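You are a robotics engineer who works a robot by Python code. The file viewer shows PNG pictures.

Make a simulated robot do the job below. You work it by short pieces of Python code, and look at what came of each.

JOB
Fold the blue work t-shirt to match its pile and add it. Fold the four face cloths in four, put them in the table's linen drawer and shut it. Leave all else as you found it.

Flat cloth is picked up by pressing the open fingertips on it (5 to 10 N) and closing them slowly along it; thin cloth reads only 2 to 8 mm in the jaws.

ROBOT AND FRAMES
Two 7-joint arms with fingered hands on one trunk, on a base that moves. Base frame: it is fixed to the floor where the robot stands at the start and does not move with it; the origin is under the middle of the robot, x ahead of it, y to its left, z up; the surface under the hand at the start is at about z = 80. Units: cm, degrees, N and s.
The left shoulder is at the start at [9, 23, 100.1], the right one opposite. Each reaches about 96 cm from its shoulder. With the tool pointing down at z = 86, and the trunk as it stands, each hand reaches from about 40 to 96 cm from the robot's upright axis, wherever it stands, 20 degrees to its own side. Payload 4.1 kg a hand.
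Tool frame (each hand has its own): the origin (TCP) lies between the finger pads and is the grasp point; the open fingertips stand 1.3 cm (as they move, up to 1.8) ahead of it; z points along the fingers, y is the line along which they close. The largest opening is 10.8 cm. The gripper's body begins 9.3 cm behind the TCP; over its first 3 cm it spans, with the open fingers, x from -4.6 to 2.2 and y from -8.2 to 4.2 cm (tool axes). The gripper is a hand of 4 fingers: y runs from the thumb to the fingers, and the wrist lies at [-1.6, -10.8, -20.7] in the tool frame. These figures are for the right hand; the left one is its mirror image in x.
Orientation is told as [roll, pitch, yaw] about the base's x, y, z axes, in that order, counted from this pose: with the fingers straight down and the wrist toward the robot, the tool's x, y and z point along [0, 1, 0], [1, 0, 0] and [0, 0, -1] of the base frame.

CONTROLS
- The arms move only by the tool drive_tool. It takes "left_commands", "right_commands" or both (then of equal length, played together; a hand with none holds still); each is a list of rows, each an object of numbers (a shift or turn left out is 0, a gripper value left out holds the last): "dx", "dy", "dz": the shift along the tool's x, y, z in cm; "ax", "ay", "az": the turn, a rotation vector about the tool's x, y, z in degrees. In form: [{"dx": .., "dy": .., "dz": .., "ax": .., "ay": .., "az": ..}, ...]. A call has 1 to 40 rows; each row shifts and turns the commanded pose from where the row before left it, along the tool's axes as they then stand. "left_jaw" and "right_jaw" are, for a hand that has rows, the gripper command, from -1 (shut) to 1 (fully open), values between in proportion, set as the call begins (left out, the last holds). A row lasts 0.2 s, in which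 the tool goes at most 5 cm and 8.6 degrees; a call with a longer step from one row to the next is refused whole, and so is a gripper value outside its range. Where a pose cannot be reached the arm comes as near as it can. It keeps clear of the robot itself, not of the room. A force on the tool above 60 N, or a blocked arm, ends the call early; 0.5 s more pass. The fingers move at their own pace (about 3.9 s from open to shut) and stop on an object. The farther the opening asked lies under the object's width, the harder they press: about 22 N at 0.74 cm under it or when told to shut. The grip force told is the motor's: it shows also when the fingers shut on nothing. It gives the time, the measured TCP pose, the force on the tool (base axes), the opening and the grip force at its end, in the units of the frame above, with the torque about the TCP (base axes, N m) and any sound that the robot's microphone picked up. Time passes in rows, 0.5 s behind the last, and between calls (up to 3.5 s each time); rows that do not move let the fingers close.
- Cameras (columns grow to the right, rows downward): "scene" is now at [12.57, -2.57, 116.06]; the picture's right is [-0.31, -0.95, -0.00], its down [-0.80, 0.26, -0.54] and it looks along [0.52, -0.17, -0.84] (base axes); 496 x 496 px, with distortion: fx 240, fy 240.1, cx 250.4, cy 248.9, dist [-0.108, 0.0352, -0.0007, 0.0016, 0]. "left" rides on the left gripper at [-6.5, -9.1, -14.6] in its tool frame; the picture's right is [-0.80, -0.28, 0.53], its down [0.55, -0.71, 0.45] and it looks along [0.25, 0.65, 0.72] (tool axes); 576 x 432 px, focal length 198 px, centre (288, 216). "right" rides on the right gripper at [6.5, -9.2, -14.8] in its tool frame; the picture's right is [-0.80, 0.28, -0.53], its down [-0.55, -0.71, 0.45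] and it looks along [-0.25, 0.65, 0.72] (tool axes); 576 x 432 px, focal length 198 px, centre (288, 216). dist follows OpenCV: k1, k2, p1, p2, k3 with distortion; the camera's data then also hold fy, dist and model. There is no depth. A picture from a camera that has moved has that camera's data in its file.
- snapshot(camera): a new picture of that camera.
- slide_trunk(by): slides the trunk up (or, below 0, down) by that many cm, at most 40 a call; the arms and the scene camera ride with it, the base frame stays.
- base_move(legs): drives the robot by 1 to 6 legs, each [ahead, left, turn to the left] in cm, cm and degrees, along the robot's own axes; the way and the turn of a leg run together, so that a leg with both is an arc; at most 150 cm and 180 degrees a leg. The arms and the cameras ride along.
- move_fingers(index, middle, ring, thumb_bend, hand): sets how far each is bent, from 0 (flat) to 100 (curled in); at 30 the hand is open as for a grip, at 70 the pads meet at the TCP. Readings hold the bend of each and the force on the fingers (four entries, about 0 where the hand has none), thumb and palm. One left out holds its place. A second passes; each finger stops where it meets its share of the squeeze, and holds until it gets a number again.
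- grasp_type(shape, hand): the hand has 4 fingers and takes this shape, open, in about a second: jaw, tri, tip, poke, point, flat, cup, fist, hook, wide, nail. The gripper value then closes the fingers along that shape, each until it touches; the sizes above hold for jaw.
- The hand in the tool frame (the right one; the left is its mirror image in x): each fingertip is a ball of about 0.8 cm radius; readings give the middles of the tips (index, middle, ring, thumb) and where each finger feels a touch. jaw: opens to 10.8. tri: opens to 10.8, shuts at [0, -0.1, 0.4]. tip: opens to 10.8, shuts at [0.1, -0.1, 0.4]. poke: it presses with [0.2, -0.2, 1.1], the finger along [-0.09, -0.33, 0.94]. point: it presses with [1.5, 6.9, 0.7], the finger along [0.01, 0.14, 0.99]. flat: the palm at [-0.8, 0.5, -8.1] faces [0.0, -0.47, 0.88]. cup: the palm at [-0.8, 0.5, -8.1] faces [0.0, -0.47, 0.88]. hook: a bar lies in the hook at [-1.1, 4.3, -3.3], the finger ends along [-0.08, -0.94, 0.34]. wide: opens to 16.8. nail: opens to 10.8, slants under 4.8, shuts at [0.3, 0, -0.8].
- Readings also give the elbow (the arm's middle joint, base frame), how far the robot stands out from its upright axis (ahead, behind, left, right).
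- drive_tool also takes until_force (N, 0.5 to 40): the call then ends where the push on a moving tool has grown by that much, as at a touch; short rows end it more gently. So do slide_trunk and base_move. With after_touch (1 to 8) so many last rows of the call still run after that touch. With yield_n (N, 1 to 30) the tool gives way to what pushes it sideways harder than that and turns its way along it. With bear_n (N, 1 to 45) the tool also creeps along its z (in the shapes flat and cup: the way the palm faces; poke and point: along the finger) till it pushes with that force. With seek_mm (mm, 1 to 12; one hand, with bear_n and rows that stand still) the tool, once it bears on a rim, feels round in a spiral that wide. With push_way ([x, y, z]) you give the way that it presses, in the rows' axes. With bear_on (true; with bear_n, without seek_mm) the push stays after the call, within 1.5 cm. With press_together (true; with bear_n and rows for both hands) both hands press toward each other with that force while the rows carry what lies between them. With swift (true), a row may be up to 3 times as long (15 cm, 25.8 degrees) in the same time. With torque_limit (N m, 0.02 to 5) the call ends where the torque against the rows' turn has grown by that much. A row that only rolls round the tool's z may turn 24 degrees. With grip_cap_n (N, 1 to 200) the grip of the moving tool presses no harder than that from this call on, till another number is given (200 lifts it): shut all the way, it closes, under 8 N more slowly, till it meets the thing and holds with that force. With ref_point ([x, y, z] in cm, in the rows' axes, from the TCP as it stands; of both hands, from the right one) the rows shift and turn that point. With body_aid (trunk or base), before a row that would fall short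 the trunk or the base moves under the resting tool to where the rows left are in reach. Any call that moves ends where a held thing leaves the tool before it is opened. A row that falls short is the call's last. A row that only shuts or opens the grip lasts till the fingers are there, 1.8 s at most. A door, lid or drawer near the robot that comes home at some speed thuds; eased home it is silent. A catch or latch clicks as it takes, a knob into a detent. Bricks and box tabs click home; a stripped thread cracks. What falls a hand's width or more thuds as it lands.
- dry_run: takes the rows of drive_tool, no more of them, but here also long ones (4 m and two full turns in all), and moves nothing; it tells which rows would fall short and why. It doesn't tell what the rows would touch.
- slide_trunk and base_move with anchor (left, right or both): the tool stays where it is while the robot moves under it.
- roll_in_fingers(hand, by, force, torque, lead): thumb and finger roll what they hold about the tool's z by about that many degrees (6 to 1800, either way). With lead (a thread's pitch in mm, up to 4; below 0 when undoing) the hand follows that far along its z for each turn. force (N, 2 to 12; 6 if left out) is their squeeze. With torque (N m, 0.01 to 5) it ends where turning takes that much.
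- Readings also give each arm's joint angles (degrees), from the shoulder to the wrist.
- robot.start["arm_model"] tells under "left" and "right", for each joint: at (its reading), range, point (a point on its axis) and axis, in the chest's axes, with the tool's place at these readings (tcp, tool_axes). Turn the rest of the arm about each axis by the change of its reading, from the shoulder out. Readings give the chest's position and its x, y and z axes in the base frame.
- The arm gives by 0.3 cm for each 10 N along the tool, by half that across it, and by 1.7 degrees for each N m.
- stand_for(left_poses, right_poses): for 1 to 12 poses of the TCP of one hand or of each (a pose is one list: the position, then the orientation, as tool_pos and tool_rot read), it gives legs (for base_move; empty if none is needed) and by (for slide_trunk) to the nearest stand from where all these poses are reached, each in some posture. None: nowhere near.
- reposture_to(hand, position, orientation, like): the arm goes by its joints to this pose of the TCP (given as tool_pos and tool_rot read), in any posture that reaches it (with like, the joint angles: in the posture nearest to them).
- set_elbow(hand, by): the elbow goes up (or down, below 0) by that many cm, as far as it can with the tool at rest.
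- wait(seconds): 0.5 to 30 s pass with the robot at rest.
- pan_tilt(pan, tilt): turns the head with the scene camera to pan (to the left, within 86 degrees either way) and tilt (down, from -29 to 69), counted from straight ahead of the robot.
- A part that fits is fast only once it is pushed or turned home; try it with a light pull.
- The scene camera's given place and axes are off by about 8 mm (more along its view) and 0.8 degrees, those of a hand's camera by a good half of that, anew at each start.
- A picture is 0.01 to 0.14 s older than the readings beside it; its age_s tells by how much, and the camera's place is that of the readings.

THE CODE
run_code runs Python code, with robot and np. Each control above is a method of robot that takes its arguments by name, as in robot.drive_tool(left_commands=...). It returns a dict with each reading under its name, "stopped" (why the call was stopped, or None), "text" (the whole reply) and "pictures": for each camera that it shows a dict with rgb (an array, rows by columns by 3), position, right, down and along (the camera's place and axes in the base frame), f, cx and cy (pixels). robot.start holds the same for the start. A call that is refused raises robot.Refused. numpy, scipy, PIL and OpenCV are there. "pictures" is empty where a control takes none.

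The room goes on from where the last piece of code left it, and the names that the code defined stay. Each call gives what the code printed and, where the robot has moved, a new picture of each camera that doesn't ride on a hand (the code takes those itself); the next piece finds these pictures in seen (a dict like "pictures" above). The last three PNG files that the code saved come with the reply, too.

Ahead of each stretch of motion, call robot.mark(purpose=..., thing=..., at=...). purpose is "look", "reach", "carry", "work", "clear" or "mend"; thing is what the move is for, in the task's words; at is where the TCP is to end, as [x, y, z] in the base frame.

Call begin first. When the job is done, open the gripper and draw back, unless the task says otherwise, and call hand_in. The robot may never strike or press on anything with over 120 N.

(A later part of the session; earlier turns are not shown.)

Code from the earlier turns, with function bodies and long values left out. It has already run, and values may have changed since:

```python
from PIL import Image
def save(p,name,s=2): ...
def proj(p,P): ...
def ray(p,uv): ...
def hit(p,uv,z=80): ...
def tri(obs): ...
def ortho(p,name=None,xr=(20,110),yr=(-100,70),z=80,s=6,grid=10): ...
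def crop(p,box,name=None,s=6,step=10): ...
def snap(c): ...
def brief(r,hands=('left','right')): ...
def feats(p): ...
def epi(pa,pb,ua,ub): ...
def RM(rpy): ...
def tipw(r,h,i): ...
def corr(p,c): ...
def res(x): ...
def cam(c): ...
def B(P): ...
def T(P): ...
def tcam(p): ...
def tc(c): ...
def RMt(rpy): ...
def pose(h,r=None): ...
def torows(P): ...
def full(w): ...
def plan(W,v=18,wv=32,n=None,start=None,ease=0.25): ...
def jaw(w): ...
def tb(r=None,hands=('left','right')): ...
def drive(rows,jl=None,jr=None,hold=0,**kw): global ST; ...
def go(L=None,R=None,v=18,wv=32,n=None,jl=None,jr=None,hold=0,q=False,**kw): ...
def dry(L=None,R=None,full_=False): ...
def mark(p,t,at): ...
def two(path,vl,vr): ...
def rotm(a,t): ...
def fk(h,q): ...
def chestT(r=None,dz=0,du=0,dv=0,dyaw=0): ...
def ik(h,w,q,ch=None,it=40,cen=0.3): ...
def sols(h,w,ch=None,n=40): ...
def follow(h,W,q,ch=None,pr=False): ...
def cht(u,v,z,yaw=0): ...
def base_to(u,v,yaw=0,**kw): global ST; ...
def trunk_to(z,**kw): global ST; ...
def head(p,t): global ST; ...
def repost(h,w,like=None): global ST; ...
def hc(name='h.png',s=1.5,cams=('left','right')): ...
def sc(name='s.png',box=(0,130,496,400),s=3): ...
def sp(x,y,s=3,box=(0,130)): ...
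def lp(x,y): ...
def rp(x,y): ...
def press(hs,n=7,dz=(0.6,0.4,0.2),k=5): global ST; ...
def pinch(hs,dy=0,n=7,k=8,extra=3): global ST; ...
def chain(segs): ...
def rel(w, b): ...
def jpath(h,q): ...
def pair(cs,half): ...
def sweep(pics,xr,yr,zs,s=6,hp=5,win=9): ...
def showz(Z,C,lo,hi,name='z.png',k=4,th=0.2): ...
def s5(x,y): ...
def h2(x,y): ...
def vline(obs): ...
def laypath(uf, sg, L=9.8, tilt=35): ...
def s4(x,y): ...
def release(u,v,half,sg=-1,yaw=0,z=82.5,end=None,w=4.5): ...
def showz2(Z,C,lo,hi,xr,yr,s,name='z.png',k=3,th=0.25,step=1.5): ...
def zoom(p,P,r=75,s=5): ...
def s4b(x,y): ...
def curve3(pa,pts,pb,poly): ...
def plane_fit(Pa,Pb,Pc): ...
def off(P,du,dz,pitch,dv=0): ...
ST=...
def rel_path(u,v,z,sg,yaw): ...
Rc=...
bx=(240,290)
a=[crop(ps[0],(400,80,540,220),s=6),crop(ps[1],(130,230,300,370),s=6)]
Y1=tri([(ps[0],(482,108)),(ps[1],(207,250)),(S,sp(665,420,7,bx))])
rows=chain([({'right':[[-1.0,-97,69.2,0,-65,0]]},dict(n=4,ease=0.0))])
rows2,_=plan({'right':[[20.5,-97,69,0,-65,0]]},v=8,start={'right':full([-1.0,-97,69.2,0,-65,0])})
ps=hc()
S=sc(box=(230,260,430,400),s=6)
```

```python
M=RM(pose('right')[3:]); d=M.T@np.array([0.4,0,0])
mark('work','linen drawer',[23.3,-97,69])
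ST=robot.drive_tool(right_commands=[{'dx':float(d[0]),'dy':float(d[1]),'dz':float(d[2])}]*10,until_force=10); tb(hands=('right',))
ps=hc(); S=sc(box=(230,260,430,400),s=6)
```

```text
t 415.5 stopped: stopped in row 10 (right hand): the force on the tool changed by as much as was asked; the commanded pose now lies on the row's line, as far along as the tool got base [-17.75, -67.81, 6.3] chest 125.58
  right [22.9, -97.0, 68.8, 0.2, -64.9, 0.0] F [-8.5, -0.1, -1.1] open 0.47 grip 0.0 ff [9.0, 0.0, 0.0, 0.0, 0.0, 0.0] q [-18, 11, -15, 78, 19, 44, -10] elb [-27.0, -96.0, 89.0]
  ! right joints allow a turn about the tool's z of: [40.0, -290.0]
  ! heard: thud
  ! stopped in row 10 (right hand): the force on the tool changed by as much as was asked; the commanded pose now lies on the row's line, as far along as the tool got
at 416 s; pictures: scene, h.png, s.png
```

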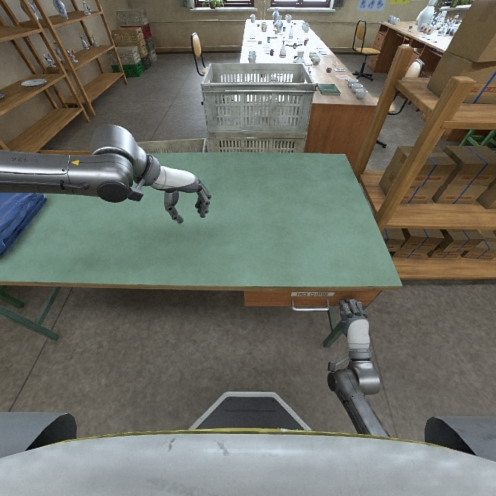

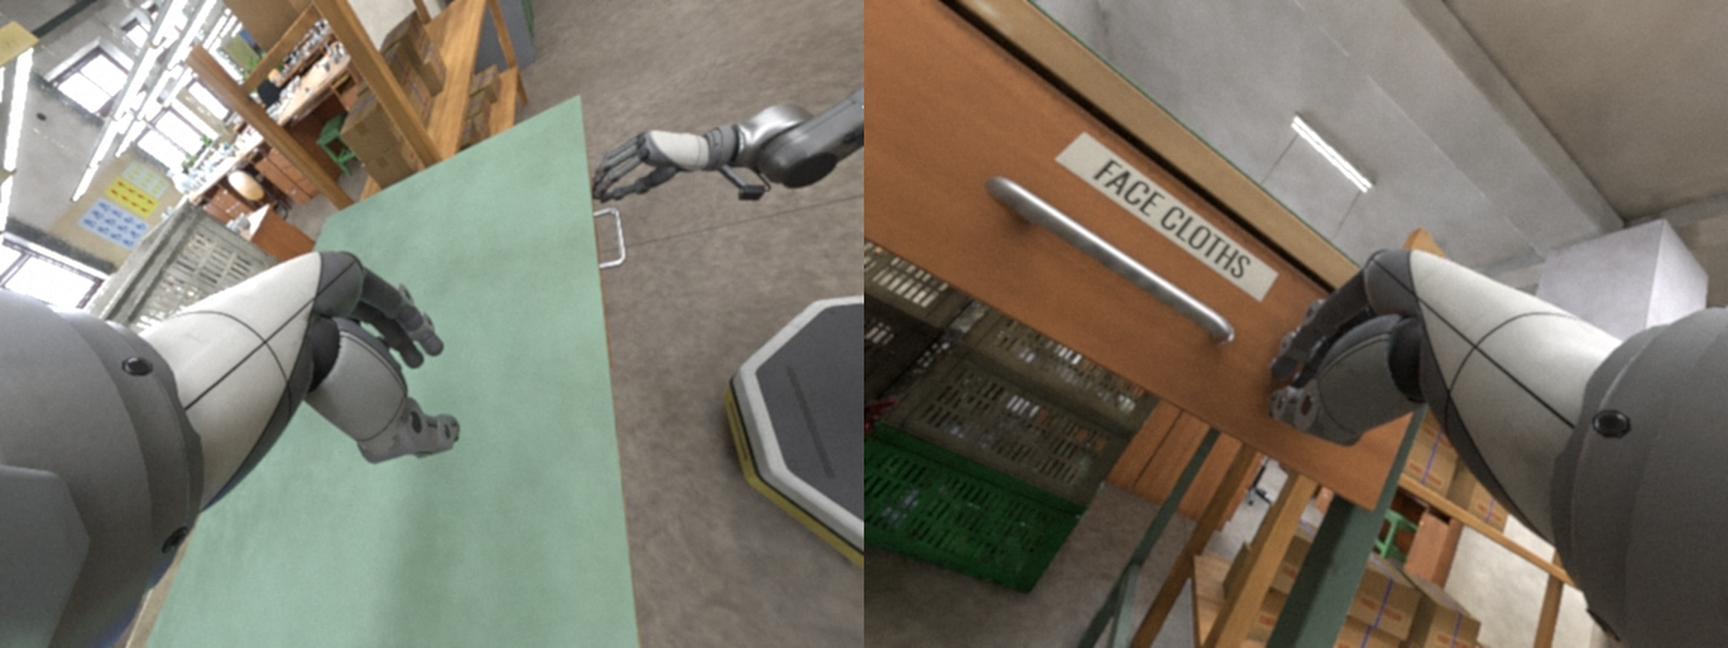

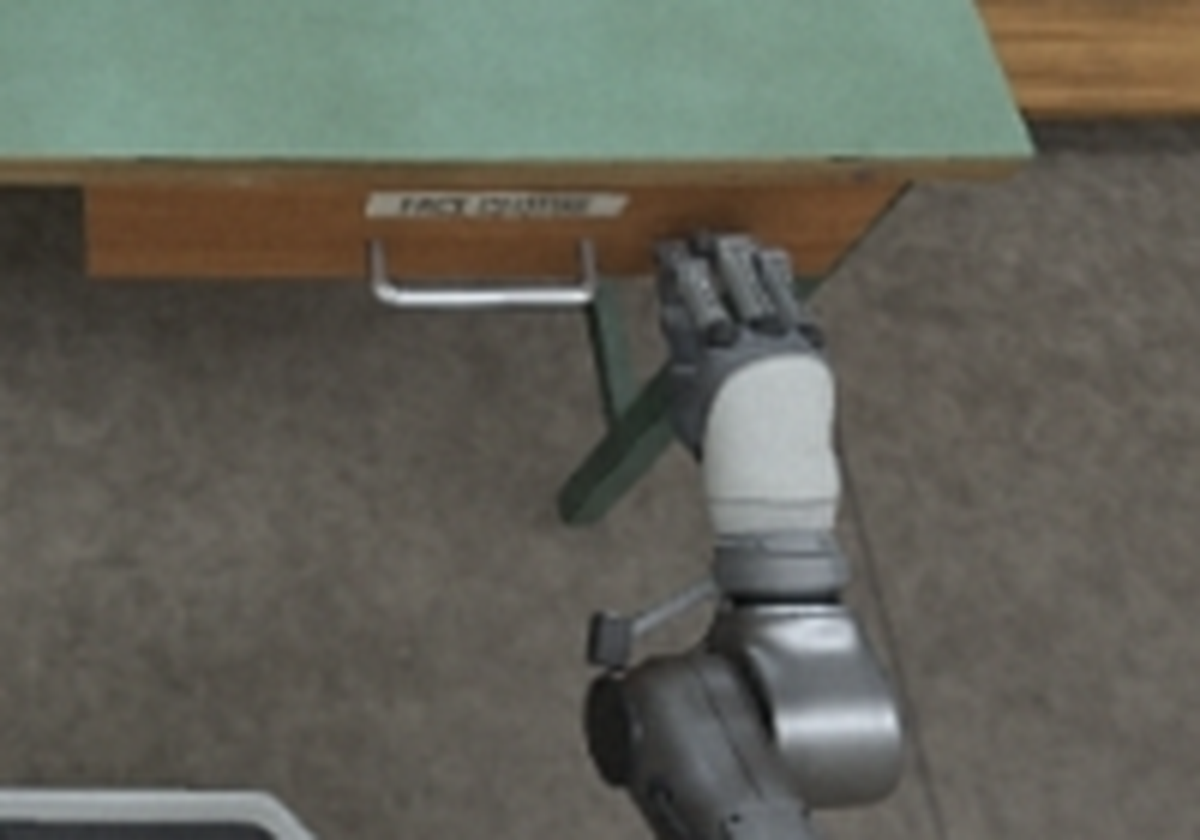

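```python
bx=(230,260)
print('bar',hit(S,[sp(430,298,6,bx),sp(550,297,6,bx)],69.6),'front bottom',hit(S,[sp(90,278,6,bx),sp(600,277,6,bx)],64.9))
Rz=[[18,-97,69.6,0,-64,0],[8,-97,75,0,-58,0]]
Lz=[[31,-49.3,100.8,0,0,-58],[26,-47,101,0,0,-52]]
r=dry(Lz,Rz)
if 'every row' in r['text']:
    mark('clear','linen drawer',Rz[-1])
    rows,_=plan({'left':Lz,'right':Rz},v=10)
    drive({h:rows[h][:3] for h in rows})
    drive({h:rows[h][3:] for h in rows},jl=10.8,jr=10.8,hold=8); tb()
ps=hc(); S=sc(box=(0,130,496,400),s=3)
print('bar after',proj(S,np.array([21.3,-85.6,69.6])))
Image.fromarray(crop(S,(270,280,360,325),s=12,step=5)).save('z.png')
```

```text
bar [[ 21.2  -82.47  69.6 ]
 [ 21.22 -89.2   69.6 ]] front bottom [[ 24.46 -63.54  64.9 ]
 [ 24.52 -93.91  64.9 ]]
every row is in reach
left fingertips at the last pose, as now bent (base frame): [[32.2, -46.7, 100.6], [33.6, -45.5, 100.6], [34.9, -44.2, 101.0], [29.0, -41.9, 100.7]]
right fingertips at the last pose, as now bent (base frame): [[19.5, -94.5, 75.8], [19.5, -96.4, 75.7], [19.4, -98.1, 75.9], [18.2, -95.4, 74.0]]
t 420.5 stopped: None base [-17.77, -67.81, 6.2] chest 125.6
  left [25.9, -47.1, 101.0, 0.0, -0.2, -52.0] F [0.5, -2.7, -1.5] open 10.46 grip 0.1 ff [0.1, 0.1, 0.1, 0.1, 0.1, 0.0] q [70, 80, -84, 139, 57, -40, 36] elb [3.0, -9.0, 130.0]
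  right [8.3, -96.9, 75.1, -0.4, -58.1, 0.3] F [1.0, -0.3, 0.7] open 10.58 grip 0.0 ff [0.0, 0.0, 0.0, 0.0, 0.0, 0.1] q [-42, 12, -14, 105, 14, 34, -9] elb [-43.0, -94.0, 96.0]
  ! left joints allow a turn about the tool's z of: [210.0, -30.0]
  ! right joints allow a turn about the tool's z of: [30.0, -300.0]
bar after [310.44972924 308.71245878]
at 421 s; pictures: scene, h.png, s.png, z.png
```

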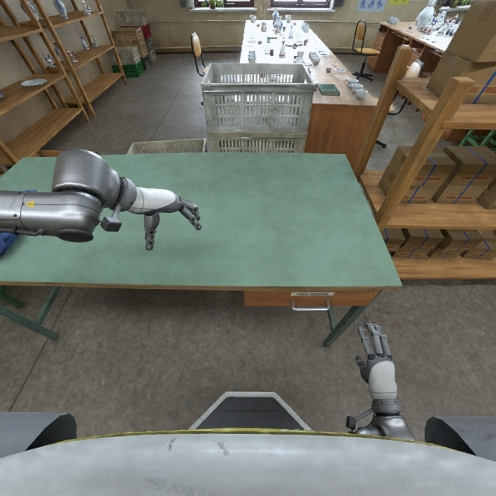

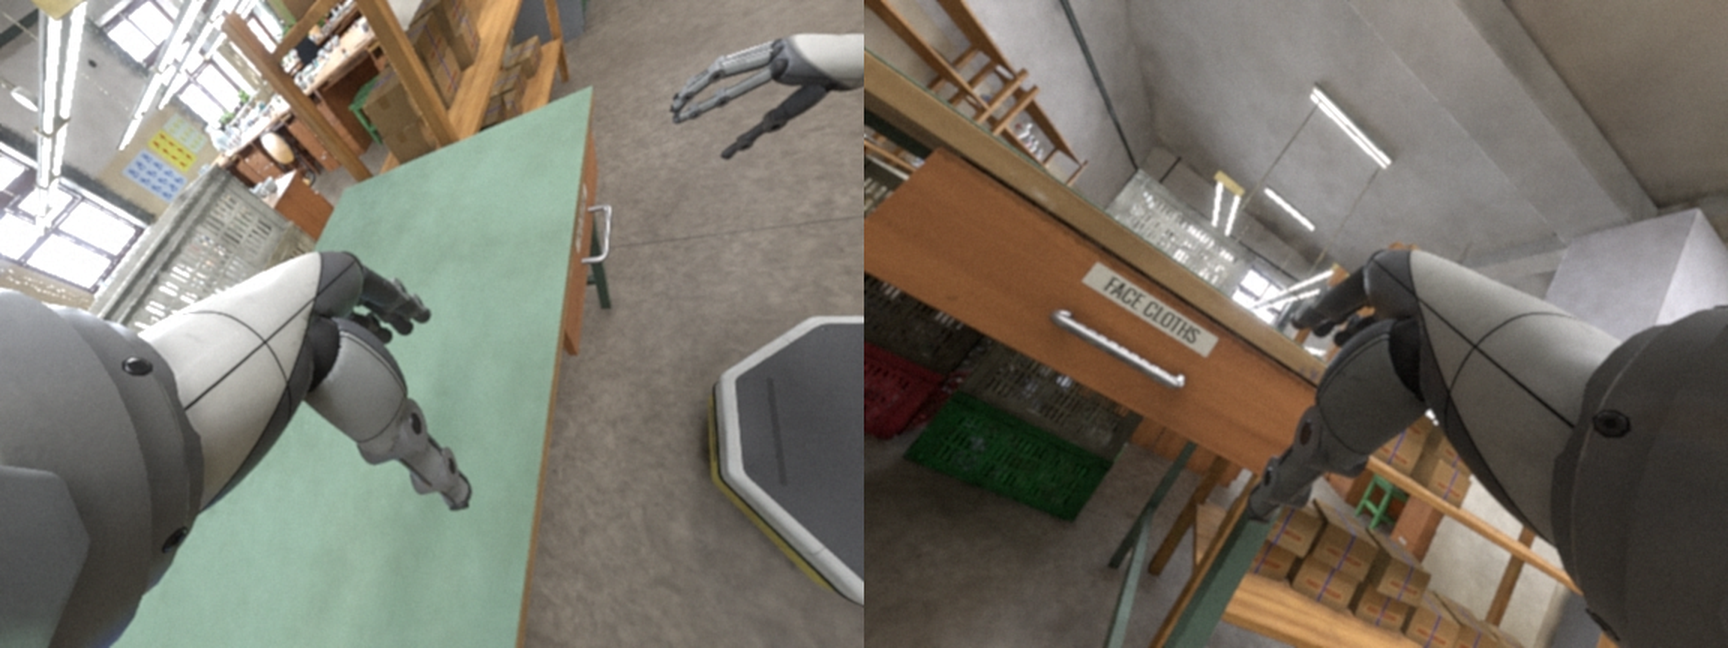

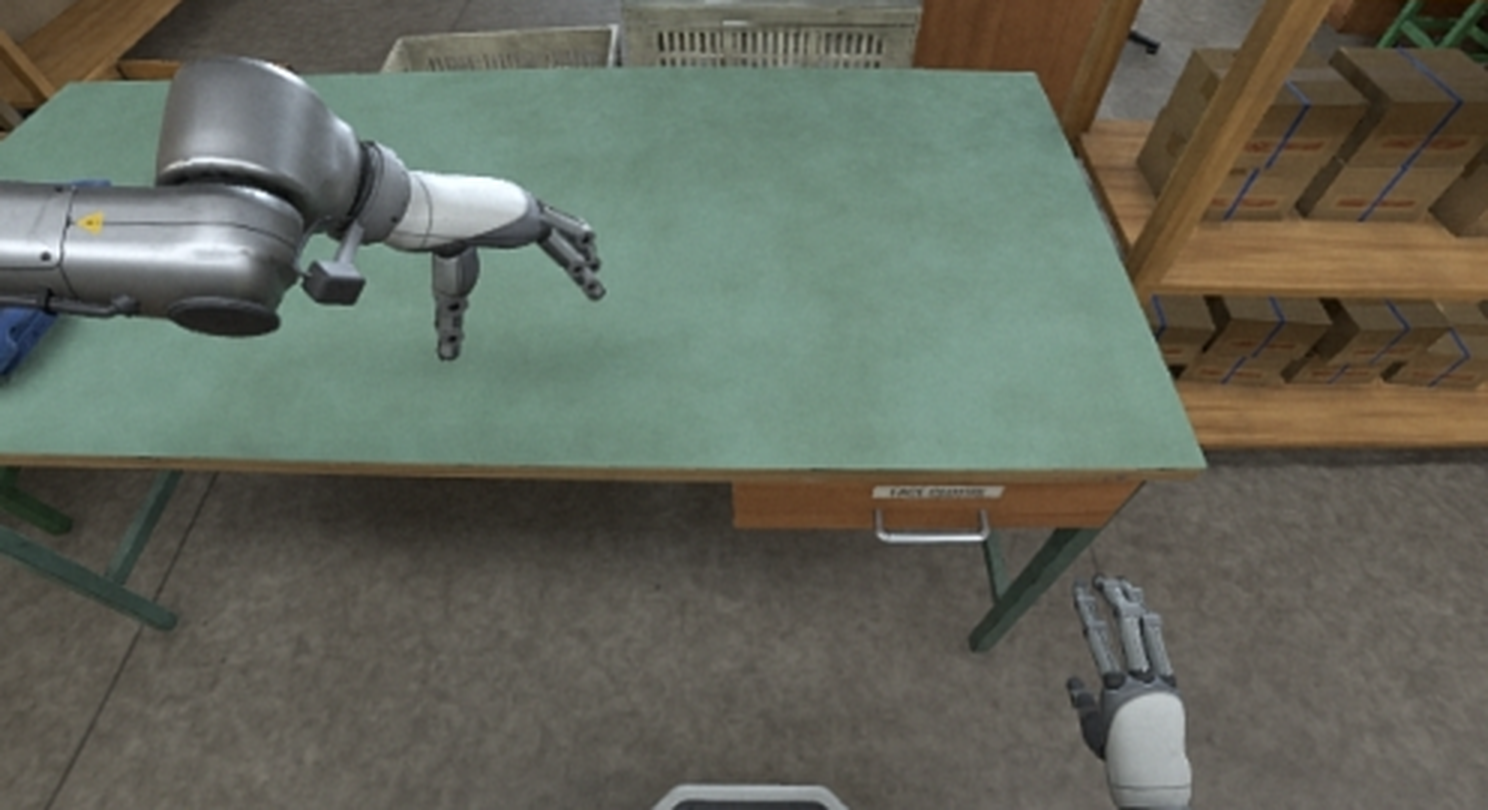

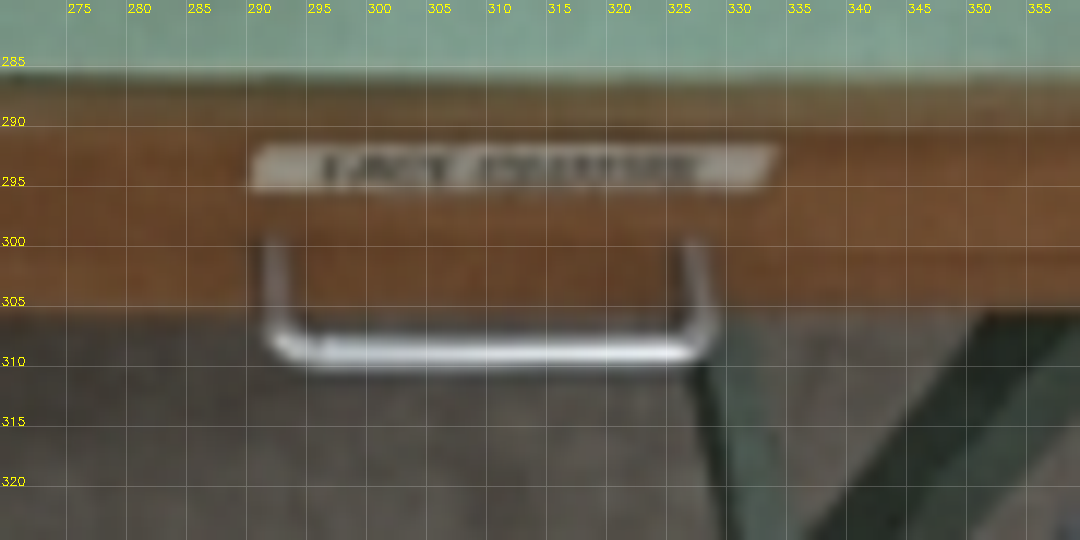

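Request:
hand_in()

```text
Handed in.
```

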